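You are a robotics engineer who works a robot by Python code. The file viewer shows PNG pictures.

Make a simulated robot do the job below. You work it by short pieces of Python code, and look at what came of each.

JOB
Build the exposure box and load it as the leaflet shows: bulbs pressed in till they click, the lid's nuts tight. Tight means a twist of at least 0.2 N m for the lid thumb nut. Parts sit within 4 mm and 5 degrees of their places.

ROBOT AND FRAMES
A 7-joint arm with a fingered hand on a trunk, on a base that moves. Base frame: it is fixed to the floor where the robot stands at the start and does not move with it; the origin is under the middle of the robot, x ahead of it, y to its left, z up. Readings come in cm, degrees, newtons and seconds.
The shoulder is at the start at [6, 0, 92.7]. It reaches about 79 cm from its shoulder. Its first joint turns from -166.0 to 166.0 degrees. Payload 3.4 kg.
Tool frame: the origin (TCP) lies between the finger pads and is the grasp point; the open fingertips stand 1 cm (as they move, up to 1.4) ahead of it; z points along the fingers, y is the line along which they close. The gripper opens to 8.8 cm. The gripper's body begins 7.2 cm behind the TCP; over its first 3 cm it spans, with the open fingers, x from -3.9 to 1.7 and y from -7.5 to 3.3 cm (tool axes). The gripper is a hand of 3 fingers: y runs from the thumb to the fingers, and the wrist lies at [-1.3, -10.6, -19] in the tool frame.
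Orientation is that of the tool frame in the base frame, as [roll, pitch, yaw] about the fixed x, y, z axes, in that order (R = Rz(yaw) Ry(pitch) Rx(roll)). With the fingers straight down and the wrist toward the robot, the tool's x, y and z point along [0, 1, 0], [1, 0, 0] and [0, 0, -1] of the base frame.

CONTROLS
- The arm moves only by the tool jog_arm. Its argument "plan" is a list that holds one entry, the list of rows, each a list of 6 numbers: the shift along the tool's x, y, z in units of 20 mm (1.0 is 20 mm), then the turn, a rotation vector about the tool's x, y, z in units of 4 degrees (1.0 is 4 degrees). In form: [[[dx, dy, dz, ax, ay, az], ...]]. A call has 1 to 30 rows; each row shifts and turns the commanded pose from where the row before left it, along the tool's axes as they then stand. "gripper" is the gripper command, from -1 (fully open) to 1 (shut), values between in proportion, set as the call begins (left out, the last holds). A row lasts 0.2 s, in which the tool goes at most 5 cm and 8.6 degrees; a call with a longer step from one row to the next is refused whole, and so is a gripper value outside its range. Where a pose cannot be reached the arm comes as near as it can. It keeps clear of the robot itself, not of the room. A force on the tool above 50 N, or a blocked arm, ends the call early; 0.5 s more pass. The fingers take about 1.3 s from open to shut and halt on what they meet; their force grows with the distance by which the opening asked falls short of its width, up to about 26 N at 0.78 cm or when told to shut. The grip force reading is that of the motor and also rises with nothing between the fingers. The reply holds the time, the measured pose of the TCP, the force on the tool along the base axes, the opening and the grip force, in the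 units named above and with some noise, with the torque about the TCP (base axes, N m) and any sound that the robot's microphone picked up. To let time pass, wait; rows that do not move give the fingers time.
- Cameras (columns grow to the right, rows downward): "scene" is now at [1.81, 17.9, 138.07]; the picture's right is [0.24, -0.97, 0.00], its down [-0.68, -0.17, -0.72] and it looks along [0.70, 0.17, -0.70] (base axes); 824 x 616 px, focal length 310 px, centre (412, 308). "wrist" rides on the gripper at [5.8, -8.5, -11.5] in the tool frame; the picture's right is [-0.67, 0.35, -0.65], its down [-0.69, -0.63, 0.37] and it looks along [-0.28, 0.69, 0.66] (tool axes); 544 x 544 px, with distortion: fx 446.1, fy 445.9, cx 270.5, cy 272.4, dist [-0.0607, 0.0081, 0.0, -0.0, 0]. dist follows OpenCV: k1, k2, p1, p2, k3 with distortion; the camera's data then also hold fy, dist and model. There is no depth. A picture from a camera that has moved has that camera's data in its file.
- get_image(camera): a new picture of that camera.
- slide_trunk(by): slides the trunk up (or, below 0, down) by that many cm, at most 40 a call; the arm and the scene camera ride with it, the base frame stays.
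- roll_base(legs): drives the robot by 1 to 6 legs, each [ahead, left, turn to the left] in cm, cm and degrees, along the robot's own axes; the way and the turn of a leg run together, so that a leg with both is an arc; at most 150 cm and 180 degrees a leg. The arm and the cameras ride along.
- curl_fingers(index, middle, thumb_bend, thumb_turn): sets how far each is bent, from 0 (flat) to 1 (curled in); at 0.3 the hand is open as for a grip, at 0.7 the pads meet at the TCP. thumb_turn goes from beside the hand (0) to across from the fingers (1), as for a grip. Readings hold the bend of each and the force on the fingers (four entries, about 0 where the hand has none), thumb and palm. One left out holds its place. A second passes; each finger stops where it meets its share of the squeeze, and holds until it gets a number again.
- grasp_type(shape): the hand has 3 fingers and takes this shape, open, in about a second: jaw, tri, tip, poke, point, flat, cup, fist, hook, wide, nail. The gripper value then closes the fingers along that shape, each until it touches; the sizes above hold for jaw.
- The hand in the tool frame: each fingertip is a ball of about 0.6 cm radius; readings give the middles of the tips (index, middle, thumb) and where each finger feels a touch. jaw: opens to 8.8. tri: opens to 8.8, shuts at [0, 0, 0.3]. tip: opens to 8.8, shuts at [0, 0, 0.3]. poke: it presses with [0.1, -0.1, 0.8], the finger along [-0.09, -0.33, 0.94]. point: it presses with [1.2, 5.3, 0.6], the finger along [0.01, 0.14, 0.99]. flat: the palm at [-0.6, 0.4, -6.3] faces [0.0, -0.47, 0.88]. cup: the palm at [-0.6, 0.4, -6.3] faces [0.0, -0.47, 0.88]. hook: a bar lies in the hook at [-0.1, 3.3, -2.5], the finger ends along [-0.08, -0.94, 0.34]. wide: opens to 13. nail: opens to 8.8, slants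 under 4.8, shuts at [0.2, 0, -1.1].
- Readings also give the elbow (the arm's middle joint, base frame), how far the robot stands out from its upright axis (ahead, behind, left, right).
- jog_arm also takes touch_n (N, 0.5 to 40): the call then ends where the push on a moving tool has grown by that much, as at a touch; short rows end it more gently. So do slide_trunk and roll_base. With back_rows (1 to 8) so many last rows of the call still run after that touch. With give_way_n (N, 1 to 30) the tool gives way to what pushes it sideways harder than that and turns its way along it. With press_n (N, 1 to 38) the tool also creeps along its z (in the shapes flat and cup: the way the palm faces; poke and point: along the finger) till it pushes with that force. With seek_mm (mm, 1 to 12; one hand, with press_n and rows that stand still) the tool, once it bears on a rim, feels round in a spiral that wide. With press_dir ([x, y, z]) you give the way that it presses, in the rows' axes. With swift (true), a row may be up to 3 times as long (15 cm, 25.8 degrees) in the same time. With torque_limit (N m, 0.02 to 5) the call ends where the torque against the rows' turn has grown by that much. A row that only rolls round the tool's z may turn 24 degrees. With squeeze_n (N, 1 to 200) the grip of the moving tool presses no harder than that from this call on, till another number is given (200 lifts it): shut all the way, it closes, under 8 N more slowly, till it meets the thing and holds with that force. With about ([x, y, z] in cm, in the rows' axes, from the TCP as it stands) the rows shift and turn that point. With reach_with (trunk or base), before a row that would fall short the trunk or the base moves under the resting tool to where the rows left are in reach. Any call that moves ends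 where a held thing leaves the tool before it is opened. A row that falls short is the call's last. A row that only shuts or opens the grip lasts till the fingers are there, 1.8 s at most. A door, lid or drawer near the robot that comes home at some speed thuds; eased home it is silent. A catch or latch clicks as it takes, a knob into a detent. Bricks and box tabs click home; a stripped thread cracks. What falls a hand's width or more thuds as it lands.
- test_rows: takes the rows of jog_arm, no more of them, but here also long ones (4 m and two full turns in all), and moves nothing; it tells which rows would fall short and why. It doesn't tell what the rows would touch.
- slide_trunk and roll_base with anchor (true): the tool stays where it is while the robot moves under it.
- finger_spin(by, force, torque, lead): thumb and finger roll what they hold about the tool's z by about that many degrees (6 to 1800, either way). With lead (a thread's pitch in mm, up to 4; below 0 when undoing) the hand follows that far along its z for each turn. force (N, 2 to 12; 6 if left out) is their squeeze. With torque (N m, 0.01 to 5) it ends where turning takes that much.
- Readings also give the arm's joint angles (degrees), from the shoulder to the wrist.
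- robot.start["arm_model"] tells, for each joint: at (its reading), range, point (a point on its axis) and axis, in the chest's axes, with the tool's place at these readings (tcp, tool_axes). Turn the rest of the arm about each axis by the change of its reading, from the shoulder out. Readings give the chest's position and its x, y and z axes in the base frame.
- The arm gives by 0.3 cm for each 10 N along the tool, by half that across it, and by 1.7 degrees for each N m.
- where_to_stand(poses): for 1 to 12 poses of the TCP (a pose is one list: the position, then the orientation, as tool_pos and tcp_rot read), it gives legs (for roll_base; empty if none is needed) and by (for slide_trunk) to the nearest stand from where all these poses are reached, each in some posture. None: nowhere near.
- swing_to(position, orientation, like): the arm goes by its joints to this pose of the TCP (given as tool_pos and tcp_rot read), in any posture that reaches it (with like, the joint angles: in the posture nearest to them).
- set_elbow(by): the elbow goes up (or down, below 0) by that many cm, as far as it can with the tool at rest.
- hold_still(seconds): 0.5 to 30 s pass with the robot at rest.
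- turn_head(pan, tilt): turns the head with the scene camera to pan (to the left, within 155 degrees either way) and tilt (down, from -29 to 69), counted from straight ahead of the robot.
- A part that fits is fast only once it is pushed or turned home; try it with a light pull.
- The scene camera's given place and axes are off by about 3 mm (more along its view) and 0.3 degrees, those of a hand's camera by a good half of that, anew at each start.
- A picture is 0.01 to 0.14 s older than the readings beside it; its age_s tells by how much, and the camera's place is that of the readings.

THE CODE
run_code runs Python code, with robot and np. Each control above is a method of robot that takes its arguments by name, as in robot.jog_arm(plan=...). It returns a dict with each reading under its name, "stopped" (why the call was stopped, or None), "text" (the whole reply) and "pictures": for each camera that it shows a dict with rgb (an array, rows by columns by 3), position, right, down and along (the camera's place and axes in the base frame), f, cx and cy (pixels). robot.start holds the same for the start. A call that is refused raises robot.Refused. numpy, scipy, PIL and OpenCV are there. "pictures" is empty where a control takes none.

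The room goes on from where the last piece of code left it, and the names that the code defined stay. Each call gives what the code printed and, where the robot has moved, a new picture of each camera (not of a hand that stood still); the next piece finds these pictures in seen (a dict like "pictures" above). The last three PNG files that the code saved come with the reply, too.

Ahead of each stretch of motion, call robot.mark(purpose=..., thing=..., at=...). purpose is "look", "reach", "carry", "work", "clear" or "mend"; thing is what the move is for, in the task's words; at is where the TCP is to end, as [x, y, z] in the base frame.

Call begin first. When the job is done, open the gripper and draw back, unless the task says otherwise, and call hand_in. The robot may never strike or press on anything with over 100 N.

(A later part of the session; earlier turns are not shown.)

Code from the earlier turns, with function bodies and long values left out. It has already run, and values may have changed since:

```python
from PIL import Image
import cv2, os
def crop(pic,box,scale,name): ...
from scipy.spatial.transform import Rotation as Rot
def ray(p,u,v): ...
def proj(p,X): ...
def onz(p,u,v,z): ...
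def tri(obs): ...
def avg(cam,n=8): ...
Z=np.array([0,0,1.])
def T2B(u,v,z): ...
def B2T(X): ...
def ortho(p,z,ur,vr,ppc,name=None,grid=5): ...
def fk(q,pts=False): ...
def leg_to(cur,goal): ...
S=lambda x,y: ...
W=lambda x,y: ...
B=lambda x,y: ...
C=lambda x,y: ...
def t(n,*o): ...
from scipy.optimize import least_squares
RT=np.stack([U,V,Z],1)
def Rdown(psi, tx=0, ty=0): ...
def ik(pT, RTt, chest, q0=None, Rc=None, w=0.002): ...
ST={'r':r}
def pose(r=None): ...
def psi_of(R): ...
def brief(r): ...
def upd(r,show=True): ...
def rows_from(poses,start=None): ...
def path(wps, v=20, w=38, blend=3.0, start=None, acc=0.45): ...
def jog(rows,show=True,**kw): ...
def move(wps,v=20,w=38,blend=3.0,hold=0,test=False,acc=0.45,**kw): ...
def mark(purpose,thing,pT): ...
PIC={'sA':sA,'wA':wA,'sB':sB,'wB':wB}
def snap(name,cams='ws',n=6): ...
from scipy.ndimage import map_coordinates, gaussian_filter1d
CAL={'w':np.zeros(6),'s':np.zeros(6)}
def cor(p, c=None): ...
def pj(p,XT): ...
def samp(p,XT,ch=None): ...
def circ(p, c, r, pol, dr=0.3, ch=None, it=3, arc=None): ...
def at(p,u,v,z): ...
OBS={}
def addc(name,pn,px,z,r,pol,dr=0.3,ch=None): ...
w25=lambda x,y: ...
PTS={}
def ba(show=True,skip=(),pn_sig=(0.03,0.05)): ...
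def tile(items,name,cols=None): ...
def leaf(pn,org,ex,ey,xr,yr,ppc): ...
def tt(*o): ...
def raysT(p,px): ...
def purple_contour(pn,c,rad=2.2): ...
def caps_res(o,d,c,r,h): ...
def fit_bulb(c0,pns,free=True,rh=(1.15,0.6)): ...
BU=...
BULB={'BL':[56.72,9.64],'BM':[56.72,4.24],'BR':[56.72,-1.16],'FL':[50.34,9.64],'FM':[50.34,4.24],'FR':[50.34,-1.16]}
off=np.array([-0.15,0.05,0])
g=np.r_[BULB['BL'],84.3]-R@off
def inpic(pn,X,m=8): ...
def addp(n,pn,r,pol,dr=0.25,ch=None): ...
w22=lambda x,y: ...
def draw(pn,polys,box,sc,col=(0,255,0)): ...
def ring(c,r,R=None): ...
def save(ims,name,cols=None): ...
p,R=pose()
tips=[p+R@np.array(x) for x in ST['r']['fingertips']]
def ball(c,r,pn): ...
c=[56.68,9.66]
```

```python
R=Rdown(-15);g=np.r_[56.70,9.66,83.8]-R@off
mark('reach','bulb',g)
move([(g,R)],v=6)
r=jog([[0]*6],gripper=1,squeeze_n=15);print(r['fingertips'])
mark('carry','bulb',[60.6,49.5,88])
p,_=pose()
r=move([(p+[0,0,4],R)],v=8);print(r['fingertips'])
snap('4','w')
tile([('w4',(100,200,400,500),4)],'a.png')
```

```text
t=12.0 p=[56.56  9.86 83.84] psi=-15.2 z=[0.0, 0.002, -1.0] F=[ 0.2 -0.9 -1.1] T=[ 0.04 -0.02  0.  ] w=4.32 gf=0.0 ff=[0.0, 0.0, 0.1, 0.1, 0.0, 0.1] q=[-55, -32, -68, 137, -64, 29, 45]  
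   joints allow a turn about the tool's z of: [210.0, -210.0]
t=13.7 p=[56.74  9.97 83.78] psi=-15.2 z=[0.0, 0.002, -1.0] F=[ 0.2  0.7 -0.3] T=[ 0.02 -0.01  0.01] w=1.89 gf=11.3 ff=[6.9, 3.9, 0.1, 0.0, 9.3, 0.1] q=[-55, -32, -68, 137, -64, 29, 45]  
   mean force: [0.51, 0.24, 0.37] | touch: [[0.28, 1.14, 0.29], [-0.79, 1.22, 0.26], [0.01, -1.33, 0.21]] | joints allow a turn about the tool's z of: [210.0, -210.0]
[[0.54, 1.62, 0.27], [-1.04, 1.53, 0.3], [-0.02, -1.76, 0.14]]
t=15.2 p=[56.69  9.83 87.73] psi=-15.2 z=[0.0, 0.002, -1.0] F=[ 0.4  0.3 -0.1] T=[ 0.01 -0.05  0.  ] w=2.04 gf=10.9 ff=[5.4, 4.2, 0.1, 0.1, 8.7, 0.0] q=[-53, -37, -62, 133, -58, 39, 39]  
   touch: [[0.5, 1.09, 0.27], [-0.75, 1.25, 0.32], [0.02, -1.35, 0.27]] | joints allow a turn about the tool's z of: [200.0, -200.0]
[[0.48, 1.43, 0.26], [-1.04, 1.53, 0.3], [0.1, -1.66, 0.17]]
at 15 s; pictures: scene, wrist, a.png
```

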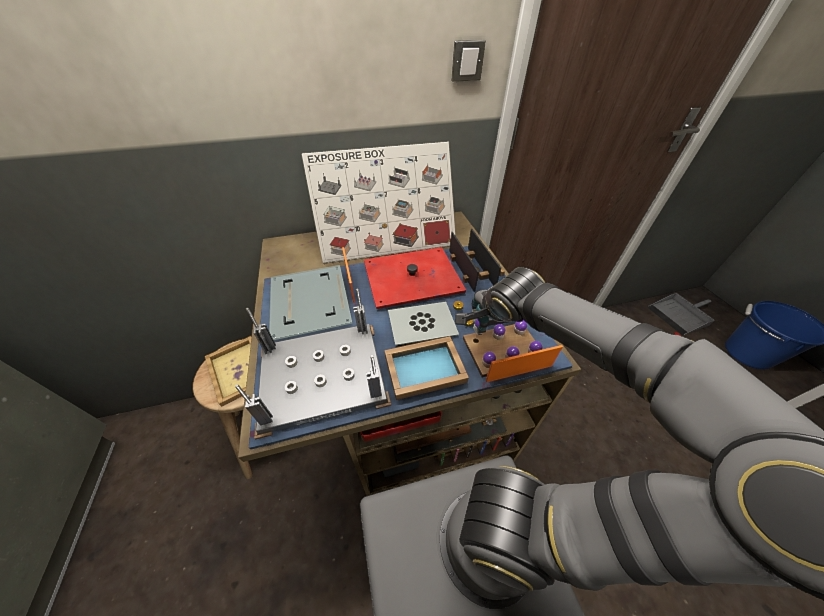

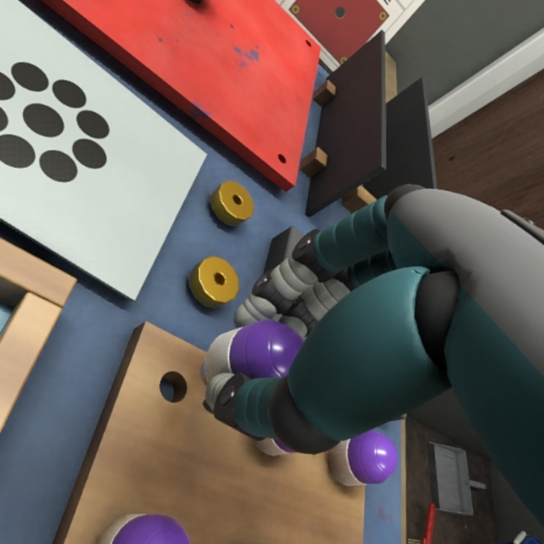

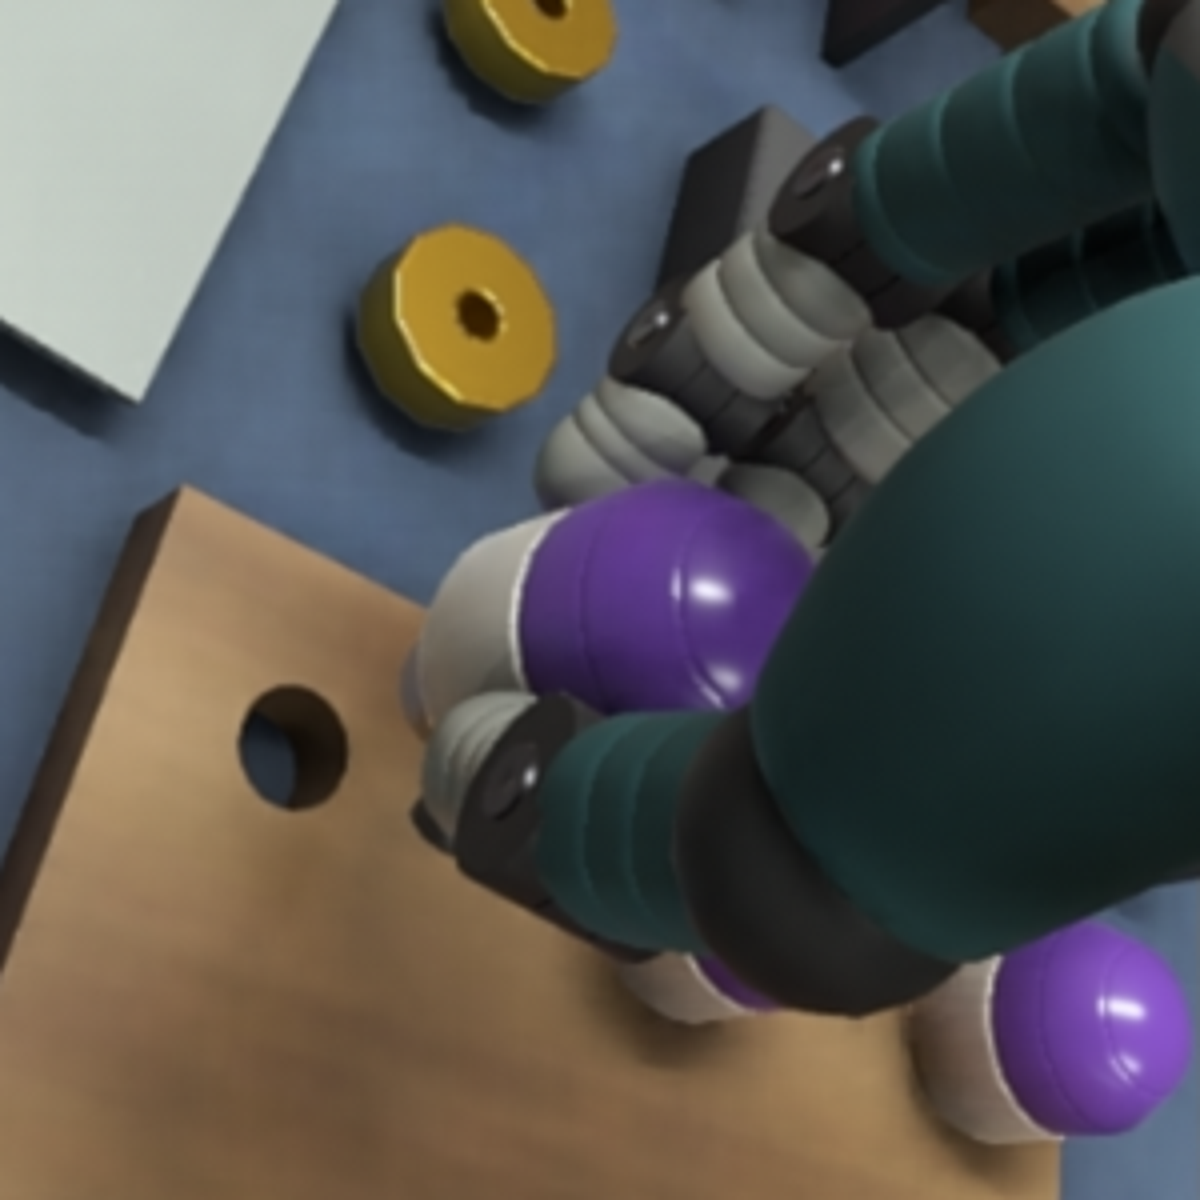

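```python
g_=robot.get_image(camera='wrist');print({k:v for k,v in g_.items() if k!='pictures'})
Ms=[]
for k,p in PIC.items():
    if k[0]=='w' and 'tool' in p:
        pt,Rt=p['tool'];Rc=RT.T@np.stack([p['right'],p['down'],p['along']],1);Ms.append((Rt.T@(B2T(p['position'])-pt),Rt.T@Rc));print(k,Ms[-1][0])
addc('trayBL','w4',np.array([173,386.5]),82.3,.62,1,.25)
for i in (0,2,3,4,5): addp('dot%d'%i,'w4',0.88 if i==0 else 0.8,1)
addp('lidFR','w4',.33,1,ch=[1,0,0])
p,R=PIC['w4']['tool']
c=p+R@np.array([-.15,-.05,0])
save([draw('w4',[ring(c+[0,0,z],1.25) for z in (-1.2,0.1)]+[ring(c+[0,0,-2.4],.55)],(180,300,330,420),6),draw('w3',[ring([56.7,9.66,z],1.25) for z in (82.6,83.9)],(180,300,330,420),6)],'a.png',1)
```

```text
{'stopped': None, 'text': 'taken', 'taken': ''}
w1 [  5.58  -8.57 -11.41]
w2 [  5.67  -8.64 -11.45]
w3 [  5.76  -8.52 -11.49]
w4 [  5.58  -8.43 -11.54]
trayBL w4 [56.77  9.47 82.3 ] 0.66 0.003 [ 0.09 -0.16]
dot0 w4 [65.67 19.44 81.94] 0.9 0.002 [4.53 1.47]
dot2 w4 [68.07 19.29 81.93] 0.82 0.002 [4.05 1.48]
dot3 w4 [67.24 17.64 81.96] 0.82 0.002 [4.  1.4]
dot4 w4 [65.5  17.05 81.97] 0.82 0.003 [4.21 1.26]
dot5 w4 [63.85 17.84 81.98] 0.82 0.002 [4.58 1.26]
lidFR w4 [74.3   6.87 82.61] 0.35 0.003 [2.21 1.17]
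at 15 s; pictures: a.png
```

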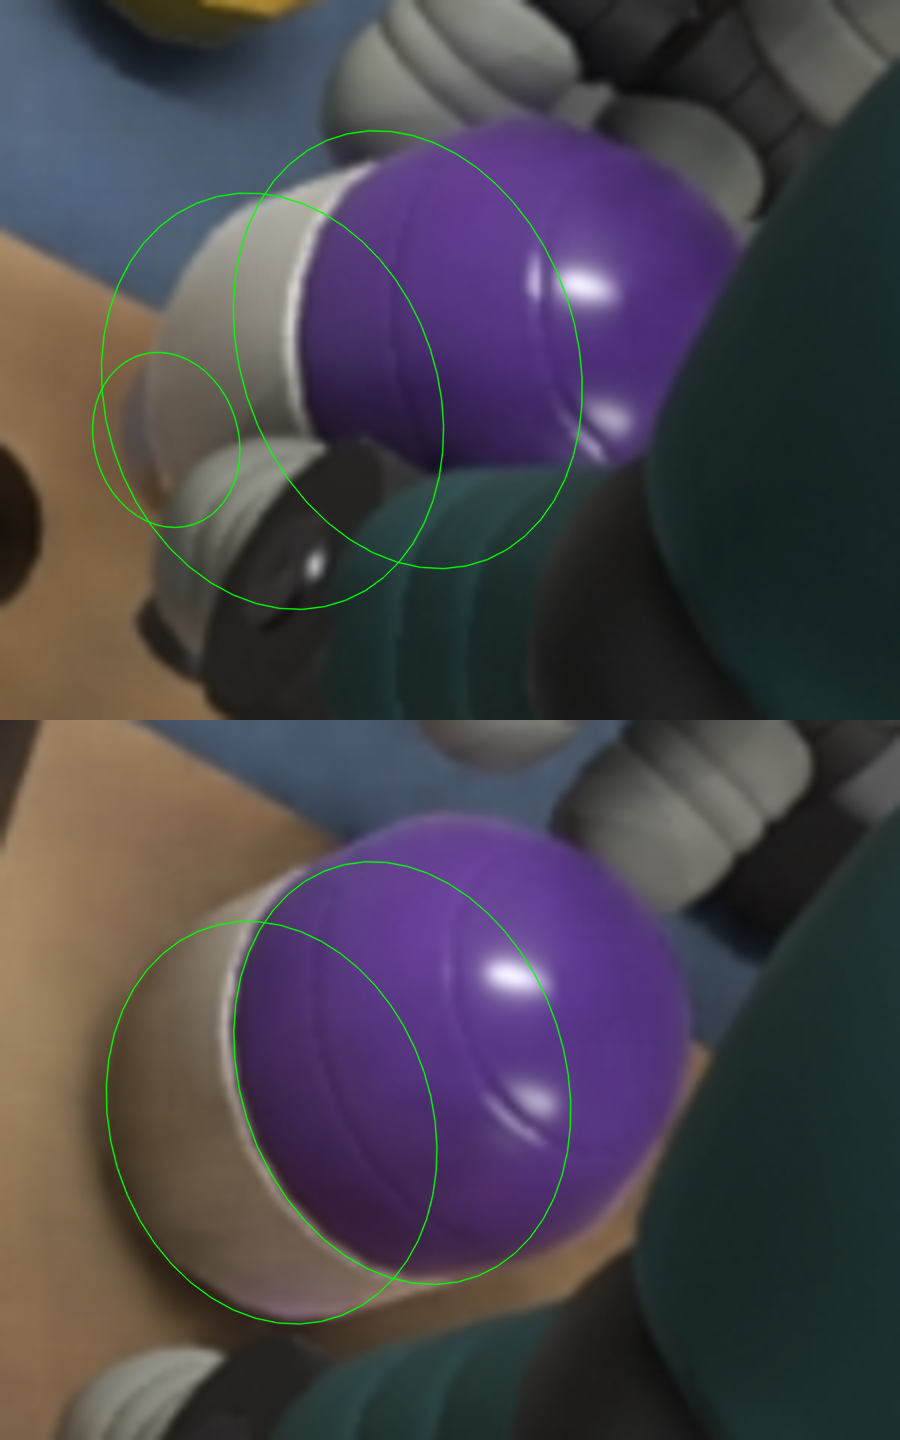

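```python
for k,p in PIC.items(): print(k,np.round(p['spread'],4),p['age_s'])
def tool_from_cam(p):
    Rc=RT.T@np.stack([p['right'],p['down'],p['along']],1);return B2T(p['position']),Rc
print(tool_from_cam(PIC['w4'])[0])
for i in range(5):
    r=robot.hold_still(seconds=0.5);p=robot.get_image(camera='wrist')['pictures']['wrist'];pt,Rt=pose(r)
    Rc=np.array(r['chest axes']).T;pf,Rf=fk(np.array(r['joint angles']))
    print(r['time'],pt,r['tcp_rot'],B2T(p['position']),Rt.T@(B2T(p['position'])-pt),B2T(np.array(r['chest position'])+Rc@pf),B2T(r['chest position']),r['joint angles'])
upd(r)
```

```text
sA [0. 0. 0.] 0.045
wA [0. 0. 0.] 0.022
sB [0. 0. 0.] 0.041
wB [0. 0. 0.] 0.051
w1 [0. 0. 0.] 0.04
s1 [0. 0. 0.] 0.03
w2 [0. 0. 0.] 0.02
s2 [0. 0. 0.] 0.044
w3 [0. 0. 0.] 0.034
s3 [0. 0. 0.] 0.024
w4 [0. 0. 0.] 0.029
[50.01 17.4  99.28]
15.7 [56.68  9.83 87.7 ] [180.0, -0.1, 89.9] [50.   17.42 99.25] [  5.59  -8.43 -11.54] [56.86  9.68 87.59] [16.51 21.58 92.51] [-52.7, -37.4, -61.6, 133.1, -58.3, 38.6, 39.4]
16.2 [56.69  9.83 87.7 ] [180.0, -0.1, 89.9] [50.   17.42 99.25] [  5.59  -8.44 -11.54] [56.86  9.68 87.59] [16.51 21.58 92.51] [-52.7, -37.4, -61.6, 133.1, -58.3, 38.6, 39.4]
16.7 [56.69  9.83 87.7 ] [180.0, -0.1, 89.9] [50.   17.42 99.25] [  5.59  -8.44 -11.54] [56.86  9.68 87.59] [16.51 21.58 92.51] [-52.7, -37.4, -61.6, 133.1, -58.3, 38.6, 39.4]
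17.2 [56.69  9.83 87.7 ] [180.0, -0.1, 89.9] [50.   17.42 99.25] [  5.59  -8.44 -11.54] [56.86  9.68 87.59] [16.51 21.58 92.51] [-52.7, -37.4, -61.6, 133.1, -58.3, 38.6, 39.4]
17.7 [56.69  9.83 87.7 ] [180.0, -0.1, 89.9] [50.   17.42 99.25] [  5.59  -8.44 -11.54] [56.86  9.68 87.59] [16.51 21.58 92.51] [-52.7, -37.4, -61.6, 133.1, -58.3, 38.6, 39.4]
t=17.7 p=[56.69  9.83 87.7 ] psi=-15.2 z=[0.0, 0.002, -1.0] F=[-0.1  0.4 -0.9] T=[ 0.    0.   -0.02] w=2.06 gf=10.5 ff=[5.3, 4.6, 0.0, 0.0, 8.6, 0.0] q=[-53, -37, -62, 133, -58, 39, 39]  
   mean force: [0.02, 0.15, 0.08] | touch: [[0.4, 1.03, 0.36], [-0.82, 1.2, 0.27], [-0.02, -1.28, 0.27]]
at 18 s; pictures: scene, wrist
```

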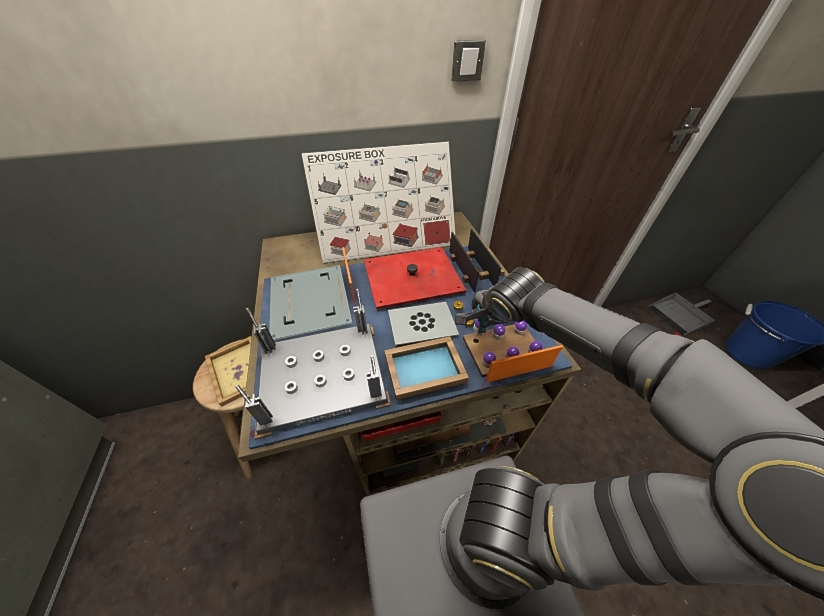

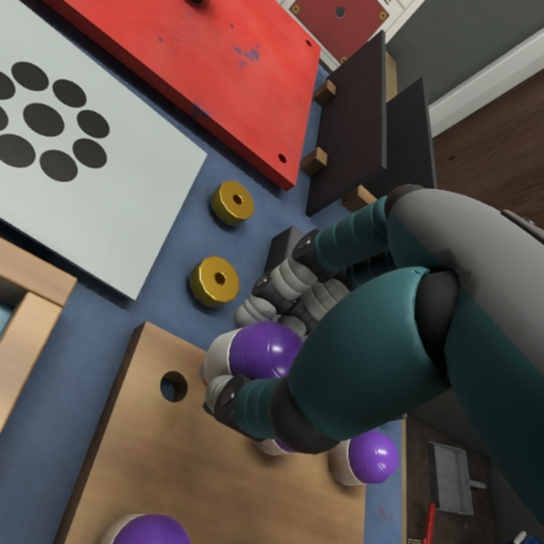

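```python
def orth(M): u_,_,vt=np.linalg.svd(M);return u_@vt
def rv(R): return np.degrees(Rot.from_matrix(R).as_rotvec())
def Rv(v): return Rot.from_rotvec(np.radians(v)).as_matrix()
def rawpose(r): return B2T(r['tool_pos']),RT.T@Rot.from_euler('xyz',r['tcp_rot'],degrees=True).as_matrix()
def campose(p): return B2T(p['position']),orth(RT.T@np.stack([p['right'],p['down'],p['along']],1))
PIC['wA']['tool']=rawpose(robot.start);PIC['wB']['tool']=(B2T([9.74,65.53,112.08]),RT.T@Rot.from_euler('xyz',[180,.1,104.9],degrees=True).as_matrix())
MS=[]
for k,p in PIC.items():
    if k[0]=='w':
        pt,Rt=p['tool'];pc,Rc=campose(p);MS.append((Rt.T@(pc-pt),Rt.T@Rc))
def gm(): return np.mean([m[0] for m in MS],0),orth(np.mean([m[1] for m in MS],0))
for m in MS: print(m[0],rv(gm()[1].T@m[1]))
MP,MR=gm();MP=(MP*len(MS)+np.array([5.8,-8.5,-11.5])*2)/(len(MS)+2);print(MP,MR.T)
def meas(r,pc=None):
    pt,Rt=rawpose(r);pc=pc or robot.get_image(camera='wrist')['pictures']['wrist'];c,Rc=campose(pc);MS.append((Rt.T@(c-pt),Rt.T@Rc));gp,gR=gm()
    R2=Rc@gR.T;Rm=orth(Rt+R2);return (pt+c-Rm@gp)/2,Rm
def setcam(p,tool):
    pt,Rt=tool;p['tool']=(pt.copy(),Rt.copy());p['position']=RT@(pt+Rt@MP);p['right'],p['down'],p['along']=(RT@Rt@MR).T
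for k,p in PIC.items():
    if k[0]=='w':
        pt,Rt=p['tool'];c,Rc=campose(p);gp,gR=gm();Rm=orth(Rt+Rc@gR.T);setcam(p,((pt+c-Rm@gp)/2,Rm))
EST={'p':np.array([56.67,9.82,87.72]),'R':PIC['w4']['tool'][1].copy(),'vp':0.04**2,'vr':0.06**2};LOG=[]
def pose(r=None): return rawpose(r) if r is not None else (EST['p'].copy(),EST['R'].copy())
def jog(rows,show=True,**kw):
    p,R=pose();L=0;An=0
    for x in rows:
        p=p+R@np.array(x[:3])*2;R=R@Rv(np.array(x[3:])*4);L+=2*np.linalg.norm(x[:3]);An+=4*np.linalg.norm(x[3:])
    r=robot.jog_arm(plan=[rows],**kw);mp,mR=meas(r);LOG.append({k:v for k,v in r.items() if k!='pictures'})
    dp=mp-p;dr=rv(R.T@mR);odd=r['stopped'] or any(k in kw for k in('press_n','give_way_n','about','reach_with')) or np.linalg.norm(dp)>0.35 or np.linalg.norm(dr)>0.7
    if odd: EST.update(p=mp,R=mR,vp=0.06**2,vr=0.08**2)
    else:
        vp=EST['vp']+(0.0015*L+0.0005*An)**2+0.01**2;vr=EST['vr']+(0.002*L+0.001*An)**2+0.01**2;kp=vp/(vp+0.06**2);kr=vr/(vr+0.08**2)
        EST.update(p=p+kp*dp,R=orth(R@Rv(kr*dr)),vp=vp*(1-kp),vr=vr*(1-kr))
    upd(r,show)
    if show: print('   est',EST['p'],'psi %.2f'%psi_of(EST['R']),'innov',dp,dr)
    return r
def other(r,show=True):
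    mp,mR=meas(r);LOG.append({k:v for k,v in r.items() if k!='pictures'})
    if np.linalg.norm(mp-EST['p'])>0.25 or np.linalg.norm(rv(EST['R'].T@mR))>0.5: EST.update(p=mp,R=mR,vp=0.06**2,vr=0.08**2)
    return upd(r,show)
def snap(name,cams='w',n=5):
    for c in cams:
        p=avg('wrist' if c=='w' else 'scene',n);p['r']={k:v for k,v in ST['r'].items() if k!='pictures'}
        if c=='w': setcam(p,pose())
        else: p['tool']=pose()
        PIC[c+name]=p
setcam(PIC['w4'],pose())
_ba=ba
ba(pn_sig=(0.06,0.08))
```

```text
[  5.6   -8.47 -11.58] [-0.05 -0.05 -0.06]
[  5.85  -8.66 -11.46] [ 0.03  0.07 -0.08]
[  5.58  -8.57 -11.41] [-0.05 -0.02 -0.  ]
[  5.67  -8.64 -11.45] [ 0.03 -0.09  0.03]
[  5.76  -8.52 -11.49] [0.   0.07 0.06]
[  5.58  -8.43 -11.54] [0.04 0.01 0.06]
[  5.7   -8.54 -11.49] [[-0.67  0.35 -0.66]
 [-0.69 -0.63  0.37]
 [-0.29  0.69  0.66]]
cal {'w': array([-0.04, -0.03, -0.03, -0.14,  0.  ,  0.01]), 's': array([ 0.15, -0.04,  0.16,  0.04,  0.14, -0.11])} 
sd [0.15 0.15 0.16 0.09 0.09 0.11 0.2  0.2  0.19 0.15 0.14 0.12]
sA 21 rms 0.10 max 0.30 [-0.    0.   -0.01 -0.01 -0.01  0.  ]
sB 24 rms 0.12 max 0.47 [ 0.01 -0.    0.01  0.01  0.02 -0.01]
w1 11 rms 0.09 max 0.22 [-0.01 -0.03 -0.01  0.02 -0.02  0.02]
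w2 13 rms 0.08 max 0.28 [-0.    0.01  0.02 -0.02 -0.01 -0.03]
w3 10 rms 0.08 max 0.21 [-0.    0.03 -0.01 -0.02  0.01  0.03]
w4 6 rms 0.02 max 0.06 [ 0.01 -0.05 -0.01  0.03  0.    0.01]
wA 22 rms 0.17 max 1.01 [-0.01  0.02  0.01 -0.02 -0.01 -0.03]
wB 2 rms 0.02 max 0.03 [ 0.02  0.01 -0.   -0.02  0.03 -0.  ]
dot0 [65.65 19.63 81.86] [0.18 0.16 0.19]
dot1 [67.44 21.22 81.87] [0.2  0.16 0.22]
dot2 [68.04 19.48 81.85] [0.18 0.16 0.19]
dot3 [67.23 17.83 81.86] [0.18 0.16 0.19]
dot4 [65.49 17.23 81.87] [0.18 0.16 0.19]
dot5 [63.83 18.03 81.88] [0.18 0.16 0.19]
dot6 [63.25 19.77 81.86] [0.17 0.16 0.19]
dot7 [64.05 21.43 81.86] [0.19 0.16 0.21]
dot8 [65.78 22.02 81.87] [0.19 0.16 0.21]
lidBL [91.25 27.99 82.56] [0.51 0.19 0.34]
lidBR [91.24  7.02 82.52] [0.34 0.21 0.24]
lidFL [74.26 28.02 82.59] [0.3  0.17 0.29]
lidFR [74.28  7.03 82.53] [0.35 0.21 0.26]
nut1 [68.5   9.3  82.31] [0.23 0.18 0.22]
nut2 [62.87  9.02 82.38] [0.2  0.18 0.22]
rodBL [66.28 54.58 95.12] [0.32 0.18 0.28]
rodBR [66.11 33.56 95.22] [0.23 0.18 0.21]
rodFR [49.04 33.61 95.36] [0.17 0.16 0.18]
sockBL [60.7  49.62 83.98] [0.2  0.16 0.21]
sockBM [60.68 44.02 84.02] [0.19 0.16 0.2 ]
sockBR [60.68 38.42 84.02] [0.19 0.16 0.19]
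sockFL [54.47 49.61 84.02] [0.18 0.16 0.19]
sockFM [54.47 44.02 84.04] [0.18 0.16 0.19]
sockFR [54.47 38.42 84.05] [0.18 0.16 0.19]
at 18 s; pictures: none, as the robot has not moved
```

```python
from scipy.spatial import ConvexHull
def imsamp(im,px): return np.stack([map_coordinates(im[...,k].astype(float),[px[...,1],px[...,0]],order=1,mode='nearest') for k in range(3)],-1)
def edge_search(im,px,nrm,s=4,fn=None):
    ts=np.linspace(-s,s,int(8*s)+1);v=imsamp(im,px[:,None]+ts[None,:,None]*nrm[:,None])
    if fn is None: g=np.linalg.norm(gaussian_filter1d(v,2.5,axis=1,order=1,mode='nearest'),axis=2)
    else: g=gaussian_filter1d(fn(v),2.5,axis=1,order=1,mode='nearest')
    gw=g*np.exp(-0.5*(ts/(1.5*s))**2);k=gw.argmax(1);gm_=g[np.arange(len(k)),k]
    wg=np.clip(g-0.6*gm_[:,None],0,None)*(abs(ts[None]-ts[k][:,None])<1.6)+1e-12
    return px+((wg*ts).sum(1)/wg.sum(1))[:,None]*nrm,gm_*4
purp=lambda v:100*(v[...,2]-v[...,1])/(v.mean(-1)+20)
def bulb_hull(p,c,Rb,prof):
    P=np.concatenate([ring([0,0,z],r)[:-1] for r,z in prof])@Rb.T+c;px=pj(p,P);h=ConvexHull(px);return px[h.vertices],h.equations
def bulb_ring(p,c,Rb,r,z,span=70):
    e=Rb.T@(B2T(p['position'])-c);a=np.arctan2(e[1],e[0])+np.radians(np.linspace(-span,span,29))
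    return pj(p,np.stack([r*np.cos(a),r*np.sin(a),z+0*a],1)@Rb.T+c)
def resample(P,n,closed=True):
    if closed:P=np.r_[P,P[:1]]
    s=np.r_[0,np.cumsum(np.linalg.norm(np.diff(P,axis=0),axis=1))];t=np.linspace(0,s[-1],n,endpoint=not closed)
    f=lambda t:np.stack([np.interp(t,s,P[:,k]) for k in (0,1)],1);Q=f(t);T=f(np.clip(t+.7,0,s[-1]))-f(np.clip(t-.7,0,s[-1]));T/=np.linalg.norm(T,axis=1)[:,None]
    return Q,np.stack([T[:,1],-T[:,0]],1)
def polydist(E,P):
    a=P[:-1];b=P[1:];d=b-a;t=np.clip(((E[:,None]-a)*d).sum(2)/(d*d).sum(1),0,1);v=E[:,None]-(a+t[...,None]*d);n=np.linalg.norm(v,axis=2);k=n.argmin(1);i=np.arange(len(E))
    return (v[i,k,0]*d[k,1]-v[i,k,1]*d[k,0])/np.linalg.norm(d[k],axis=1)
def prof_of(s): return [(s[0],-s[1]),(s[0],0),(s[2],0),(s[2],s[3]),(s[4],s[5]),(s[4]*0.7,s[5]+(s[6]-s[5])*.62),(s[4]*.3,s[5]+(s[6]-s[5])*.94)]
def bulb_edges(p,c,Rb,sh,ok,s=4):
    H,_=bulb_hull(p,c,Rb,prof_of(sh));Q,N=resample(H,90);m=ok(Q);E1,g1=edge_search(p['rgb'],Q[m],N[m],s)
    Q,N=resample(bulb_ring(p,c,Rb,sh[2],0),25,False);m=ok(Q);N*=np.sign((pj(p,c)-Q[12])@N[12]);E2,g2=edge_search(p['rgb'],Q[m],N[m],s,purp)
    return E1[g1>3],E2
def bulb_res(p,c,Rb,sh,E):
    _,eq=bulb_hull(p,c,Rb,prof_of(sh));return np.r_[(E[0]@eq[:,:2].T+eq[:,2]).max(1),polydist(E[1],bulb_ring(p,c,Rb,sh[2],0,88))]
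def showb(pn,c,Rb,sh,E,box,sc,extra=()):
    p=cor(PIC[pn]);im=draw(pn,list(extra),box,sc);tr=lambda P:(((P+.5-box[:2])*sc-.5)*16).round().astype(np.int32)
    cv2.polylines(im,[tr(bulb_hull(p,c,Rb,prof_of(sh))[0])],True,(0,255,0),1,cv2.LINE_AA,4);cv2.polylines(im,[tr(bulb_ring(p,c,Rb,sh[2],0))],False,(0,255,0),1,cv2.LINE_AA,4)
    for e in np.r_[E[0],E[1]]: cv2.circle(im,tuple(tr(e).tolist()),32,(255,0,0),-1,cv2.LINE_AA,4)
    return im
allok=lambda Q:np.ones(len(Q),bool)
sh=np.array([1.25,1.3,1.2,.55,.95,1.4,1.9]);x=np.r_[56.7,9.66,83.9,56.7,-1.16,sh]
views=[('w3',0,lambda Q:~((Q[:,0]>280)&(Q[:,1]>355))),('w1',0,allok),('w3',1,lambda Q:Q[:,1]>432),('w4',1,lambda Q:Q[:,1]>443),('wB',0,allok),('wB',1,allok)]
cof=lambda x,i:np.r_[x[3*i:3*i+2],x[2]]
for s in (5,3,2,2):
    Es=[bulb_edges(cor(PIC[pn]),cof(x,i),np.eye(3),x[5:],ok,s) for pn,i,ok in views]
    so=least_squares(lambda y:np.concatenate([bulb_res(cor(PIC[pn]),cof(y,i),np.eye(3),y[5:],E) for (pn,i,ok),E in zip(views,Es)]),x,loss='cauchy',f_scale=.5,diff_step=1e-4);x=so.x
print(x,np.median(abs(so.fun)));BSH=x[5:];BZ=x[2]
save([showb('w3',cof(x,0),np.eye(3),BSH,Es[0],(185,305,305,410),6),showb('w4',cof(x,1),np.eye(3),BSH,Es[3],(320,420,410,495),7)],'a.png')
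def held_bulb(pn,show='b.png'):
    p=cor(PIC[pn]);pt,Rt=PIC[pn]['tool'];ok=lambda Q:(Q[:,1]<368)&(Q[:,0]<296)
    mk=lambda y:(pt+Rt@y[:3],Rt@Rv([y[3],y[4],0])@np.diag([1,-1,-1.]))
    y=np.array([-.25,-.05,-.1,0,0.])
    for s in (9,6,4,2.5,2):
        E=bulb_edges(p,*mk(y),BSH,ok,s)
        so=least_squares(lambda y:np.r_[bulb_res(p,*mk(y),BSH,E),(y[:3]-[-.2,-.05,-.1])/[.1,.1,.15],y[3:]/15],y,loss='soft_l1',f_scale=.5,x_scale=[.1,.1,.1,3,3],diff_step=None);y=so.x
    c,Rb=mk(y);tip=Rt.T@(c+Rb@[0,0,-BSH[1]-1.1]-pt);print('held',y,'res %.2f'%np.median(abs(so.fun)),'pin tip',tip)
    if show: save([showb(pn,c,Rb,BSH,E,(180,300,330,420),6,[ring(c+Rb@[0,0,-BSH[1]-1.1],.55,Rb)])],show)
    return y,tip
yb,tip=held_bulb('w4')
```

```text
[56.7   9.69 83.92 56.69 -0.98  1.28  1.57  1.25  0.84  0.88  1.42  1.59] 0.30904428164930664
held [-0.43  0.01 -0.07 -5.71  0.44] res 0.26 pin tip [-0.41  0.28  2.58]
at 18 s; pictures: a.png, b.png
```

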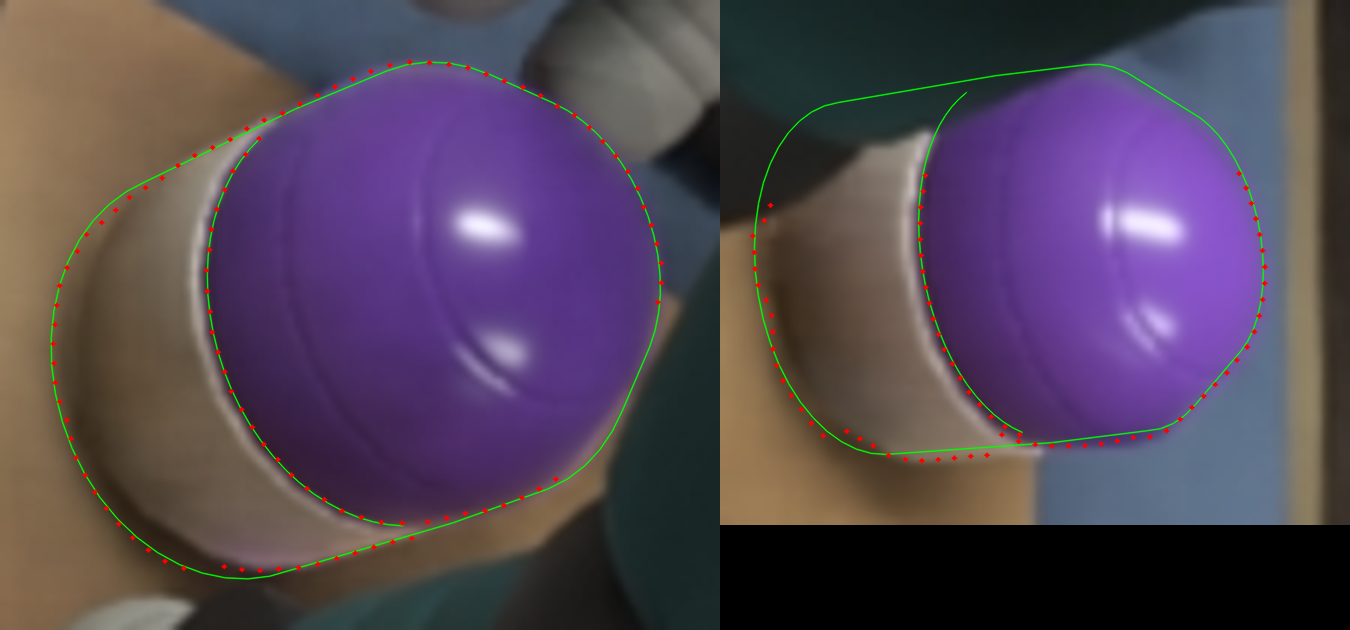

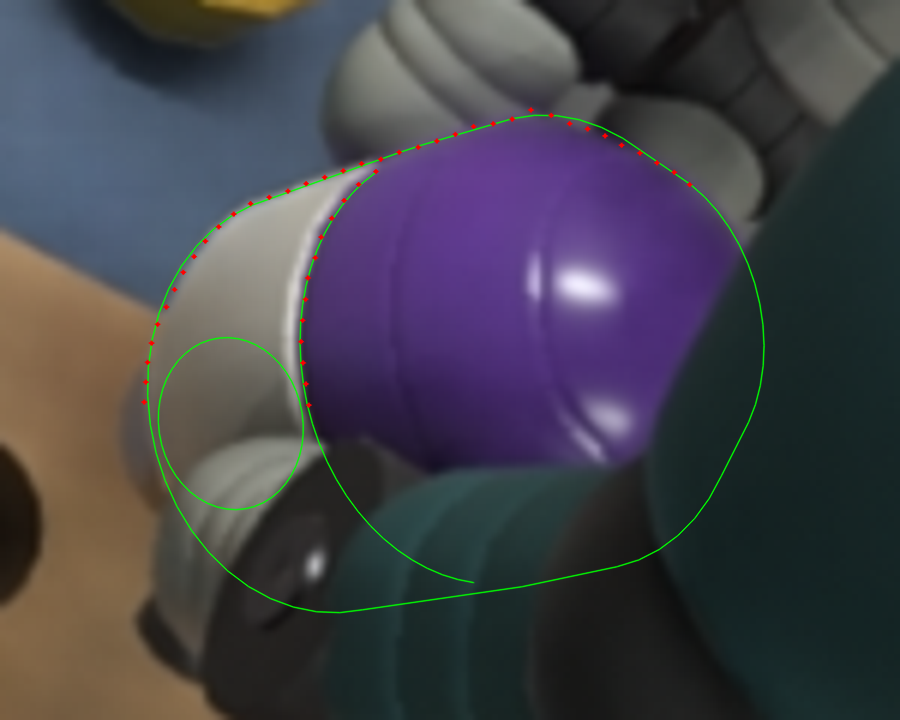

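```python
for h in (1.25,1.4):
    BSH[1]=h
    yb,tip=held_bulb('w4','b%d.png'%(h*100))
p=cor(PIC['w4']);pt,Rt=PIC['w4']['tool']
# tray top height and base top height
print(tt(('w2',w25(496,974)),('w1',w25(927,1248)),('w3',w22(415,646)),('w4',(100+184/4-.5,200+485/4-.5))))
print(tt(('w3',w22(383,668)),('w4',(100+138/4-.5,200+520/4-.5)),('w2',w25(476,990))))
print('base corner',tt(('w1',(55+138/7-.5,115+371/7-.5)),('sB',B(190,625)[1:])))
```

```text
held [-0.35 -0.12 -0.12  0.56  4.64] res 0.20 pin tip [-0.16 -0.14  2.23]
held [-0.39 -0.05 -0.08 -2.33  2.61] res 0.17 pin tip [-0.28  0.06  2.41]
(array([58.97, 11.69, 81.9 ]), array([0.05, 0.12, 0.09, 0.02]))
(array([58.39, 12.05, 81.8 ]), array([0.06, 0.07, 0.03]))
base corner (array([66.08, 55.57, 84.48]), array([0.03, 0.03]))
at 18 s; pictures: b125.png, b140.png
```

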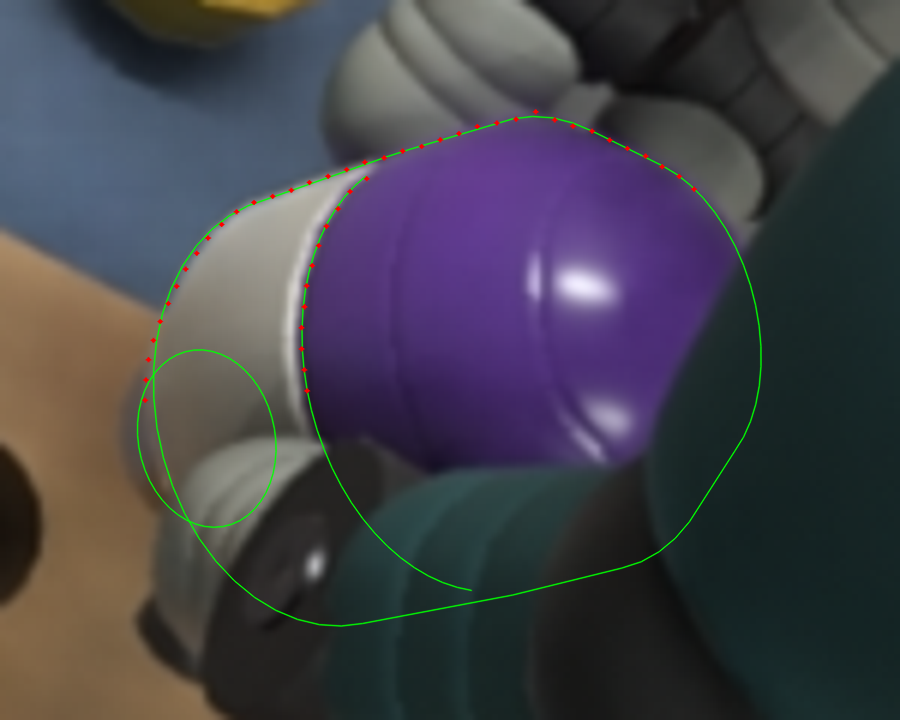

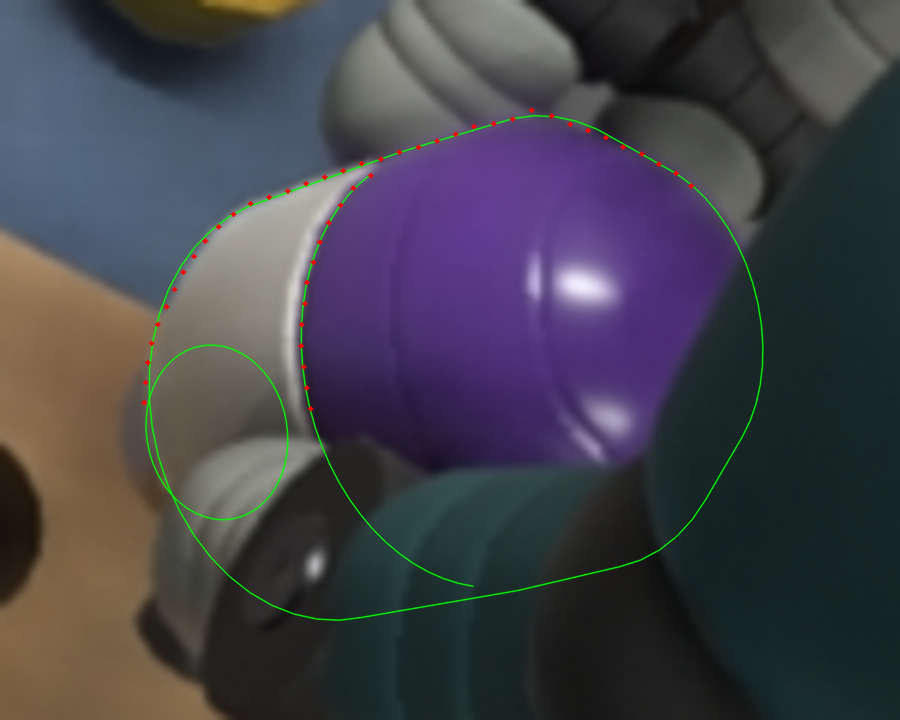

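```python
BSH[1]=1.35
tipT=np.array([-.22,0,2.6]);R=Rdown(-15)
g=PTS['sockBL']+[0,0,0.9]-R@tipT
mark('carry','bulb',g)
move([([58.3,20,90.5],R),([59.5,44,90.5],R),(g+[0,0,1.8],R),(g,R)],v=22,blend=4)
snap('5','ws')
tile([('w5',(0,0,544,544),2.2)],'a.png')
```

```text
t=20.7 p=[60.83 49.89 87.42] psi=-14.8 z=[-0.0, -0.007, -1.0] F=[-0.5 -0.3  0.3] T=[-0.02  0.01  0.  ] w=1.96 gf=14.6 ff=[8.5, 6.9, 0.0, 0.1, 13.1, 0.0] q=[-73, 20, -31, 97, -29, 49, 76]  
   touch: [[0.44, 1.08, 0.34], [-0.78, 1.2, 0.23], [-0.02, -1.33, 0.21]] | joints allow a turn about the tool's z of: [80.0, -40.0]
   est [60.81 49.88 87.4 ] psi -14.89 innov [ 0.09  0.09 -0.13] [-0.09 -0.38 -0.17]
at 21 s; pictures: scene, wrist, a.png
```

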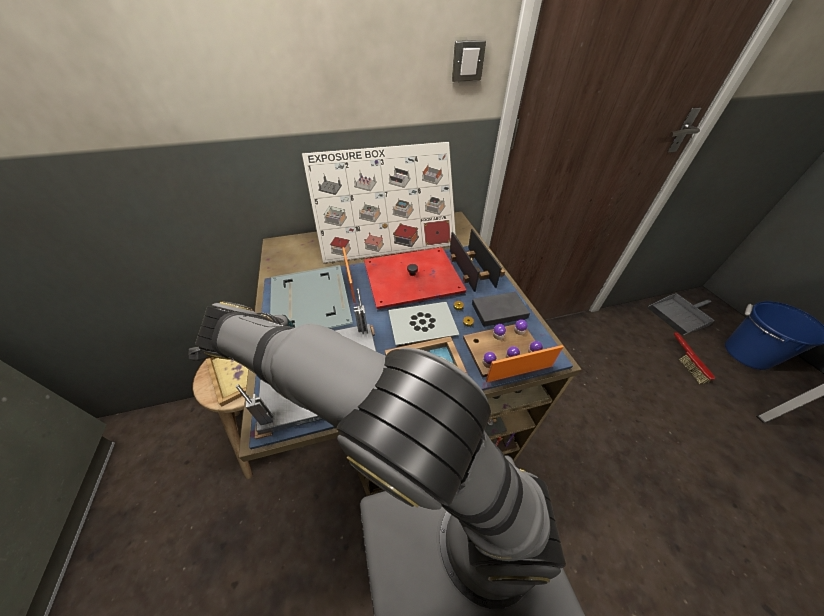

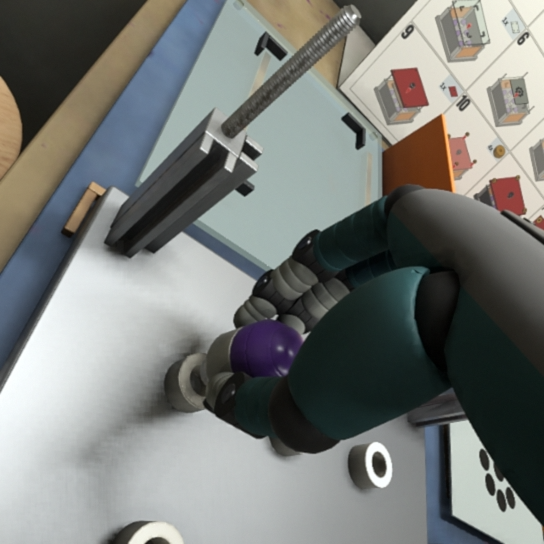

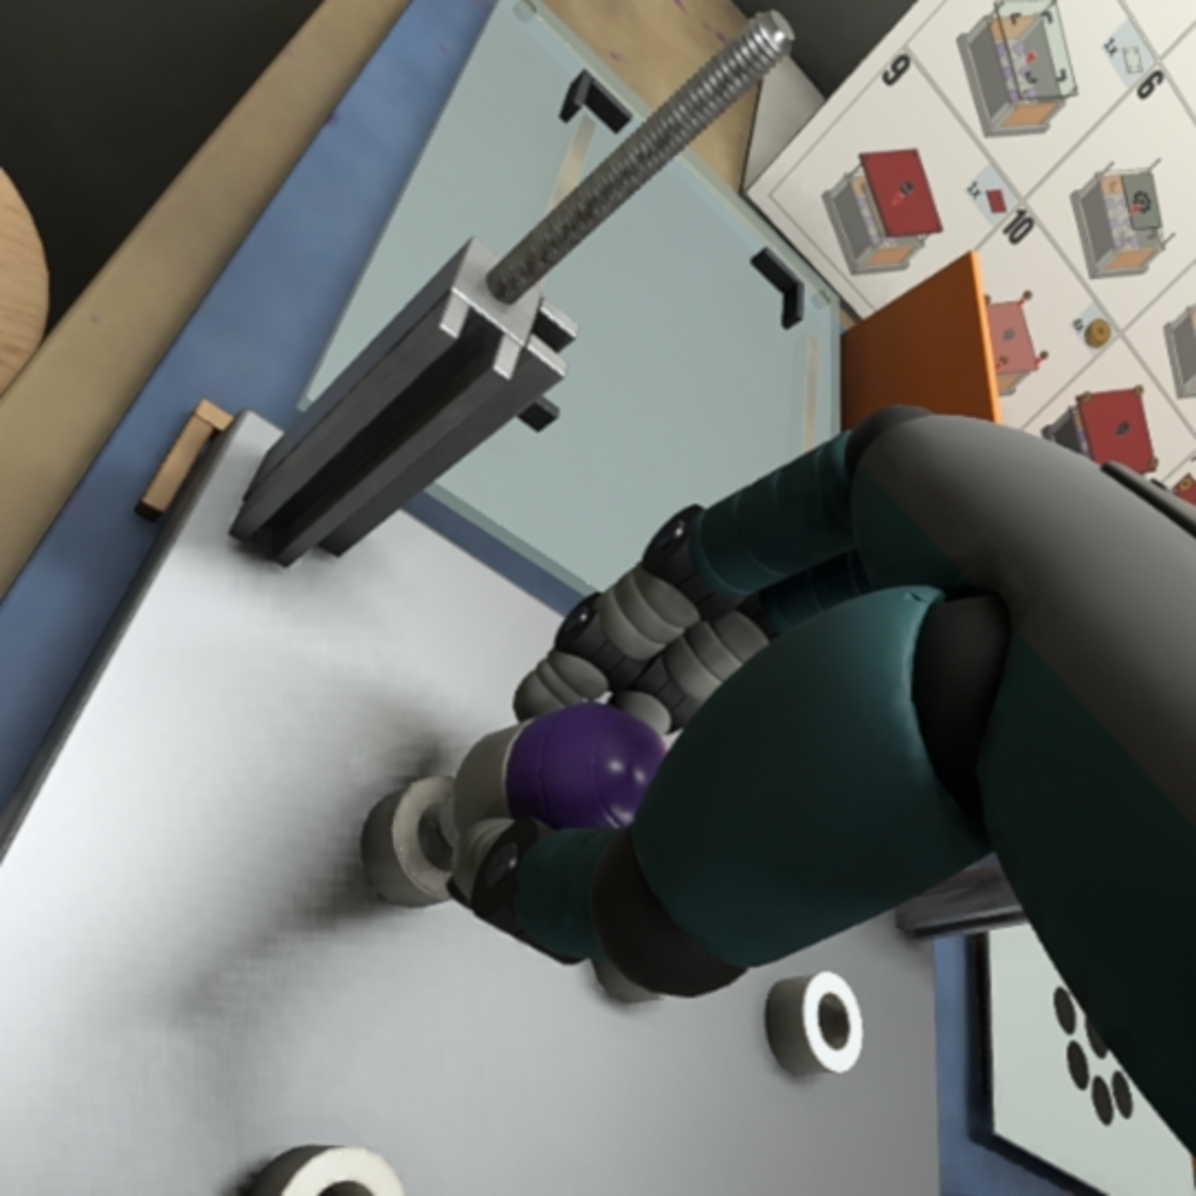

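```python
addp('sockBR','w5',.6,1)
OBS[('rodBL','w5')]=w22(777,33)
for i in (5,6,7): addp('dot%d'%i,'w5',.8,1,.3)
ba(pn_sig=(0.06,0.08),show=False)
print(CAL,{k:v for k,v in PTS.items() if k[:3] in('soc','rod')})
yb,tip=held_bulb('w5',None)
p,R=pose()
s=PTS['sockBL']
save([draw('w5',[ring(s,.61),ring(s,1.15),ring(s-[0,0,1.1],1.15),ring(PTS['sockFL'],1.15)],(150,300,310,430),6),draw('w5',[ring(p+R@tipT,.55)],(150,300,310,430),6)],'a.png',1)
c,rr,e=circ(cor(PIC['w5']),s,.6,1,.2,arc=(60,200));print(c,rr,e)
```

```text
sockBR w5 [60.68 38.26 84.02] 0.62 0.008 [1.94 0.84]
dot5 w5 [63.76 18.07 81.88] 0.8 0.012 [-0.12  0.75]
dot6 w5 [63.19 19.74 81.86] 0.8 0.01 [0.28 0.92]
dot7 w5 [64.   21.4  81.86] 0.8 0.009 [0.24 0.76]
{'w': array([-0.04, -0.01, -0.05, -0.15,  0.07,  0.02]), 's': array([ 0.17, -0.03,  0.15,  0.04,  0.16, -0.08])} {'rodBL': array([65.98, 54.46, 95.36]), 'rodBR': array([66.06, 33.52, 95.27]), 'rodFR': array([49.  , 33.58, 95.39]), 'sockBL': array([60.65, 49.56, 84.05]), 'sockBM': array([60.64, 43.96, 84.08]), 'sockBR': array([60.63, 38.37, 84.1 ]), 'sockFL': array([54.44, 49.56, 84.07]), 'sockFM': array([54.43, 43.98, 84.1 ]), 'sockFR': array([54.43, 38.38, 84.1 ])}
held [-0.42 -0.06 -0.1  -2.7   2.53] res 0.14 pin tip [-0.31  0.06  2.34]
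[60.68 49.48 84.05] 0.6513292901239346 0.0015401688954650953
at 21 s; pictures: a.png
```

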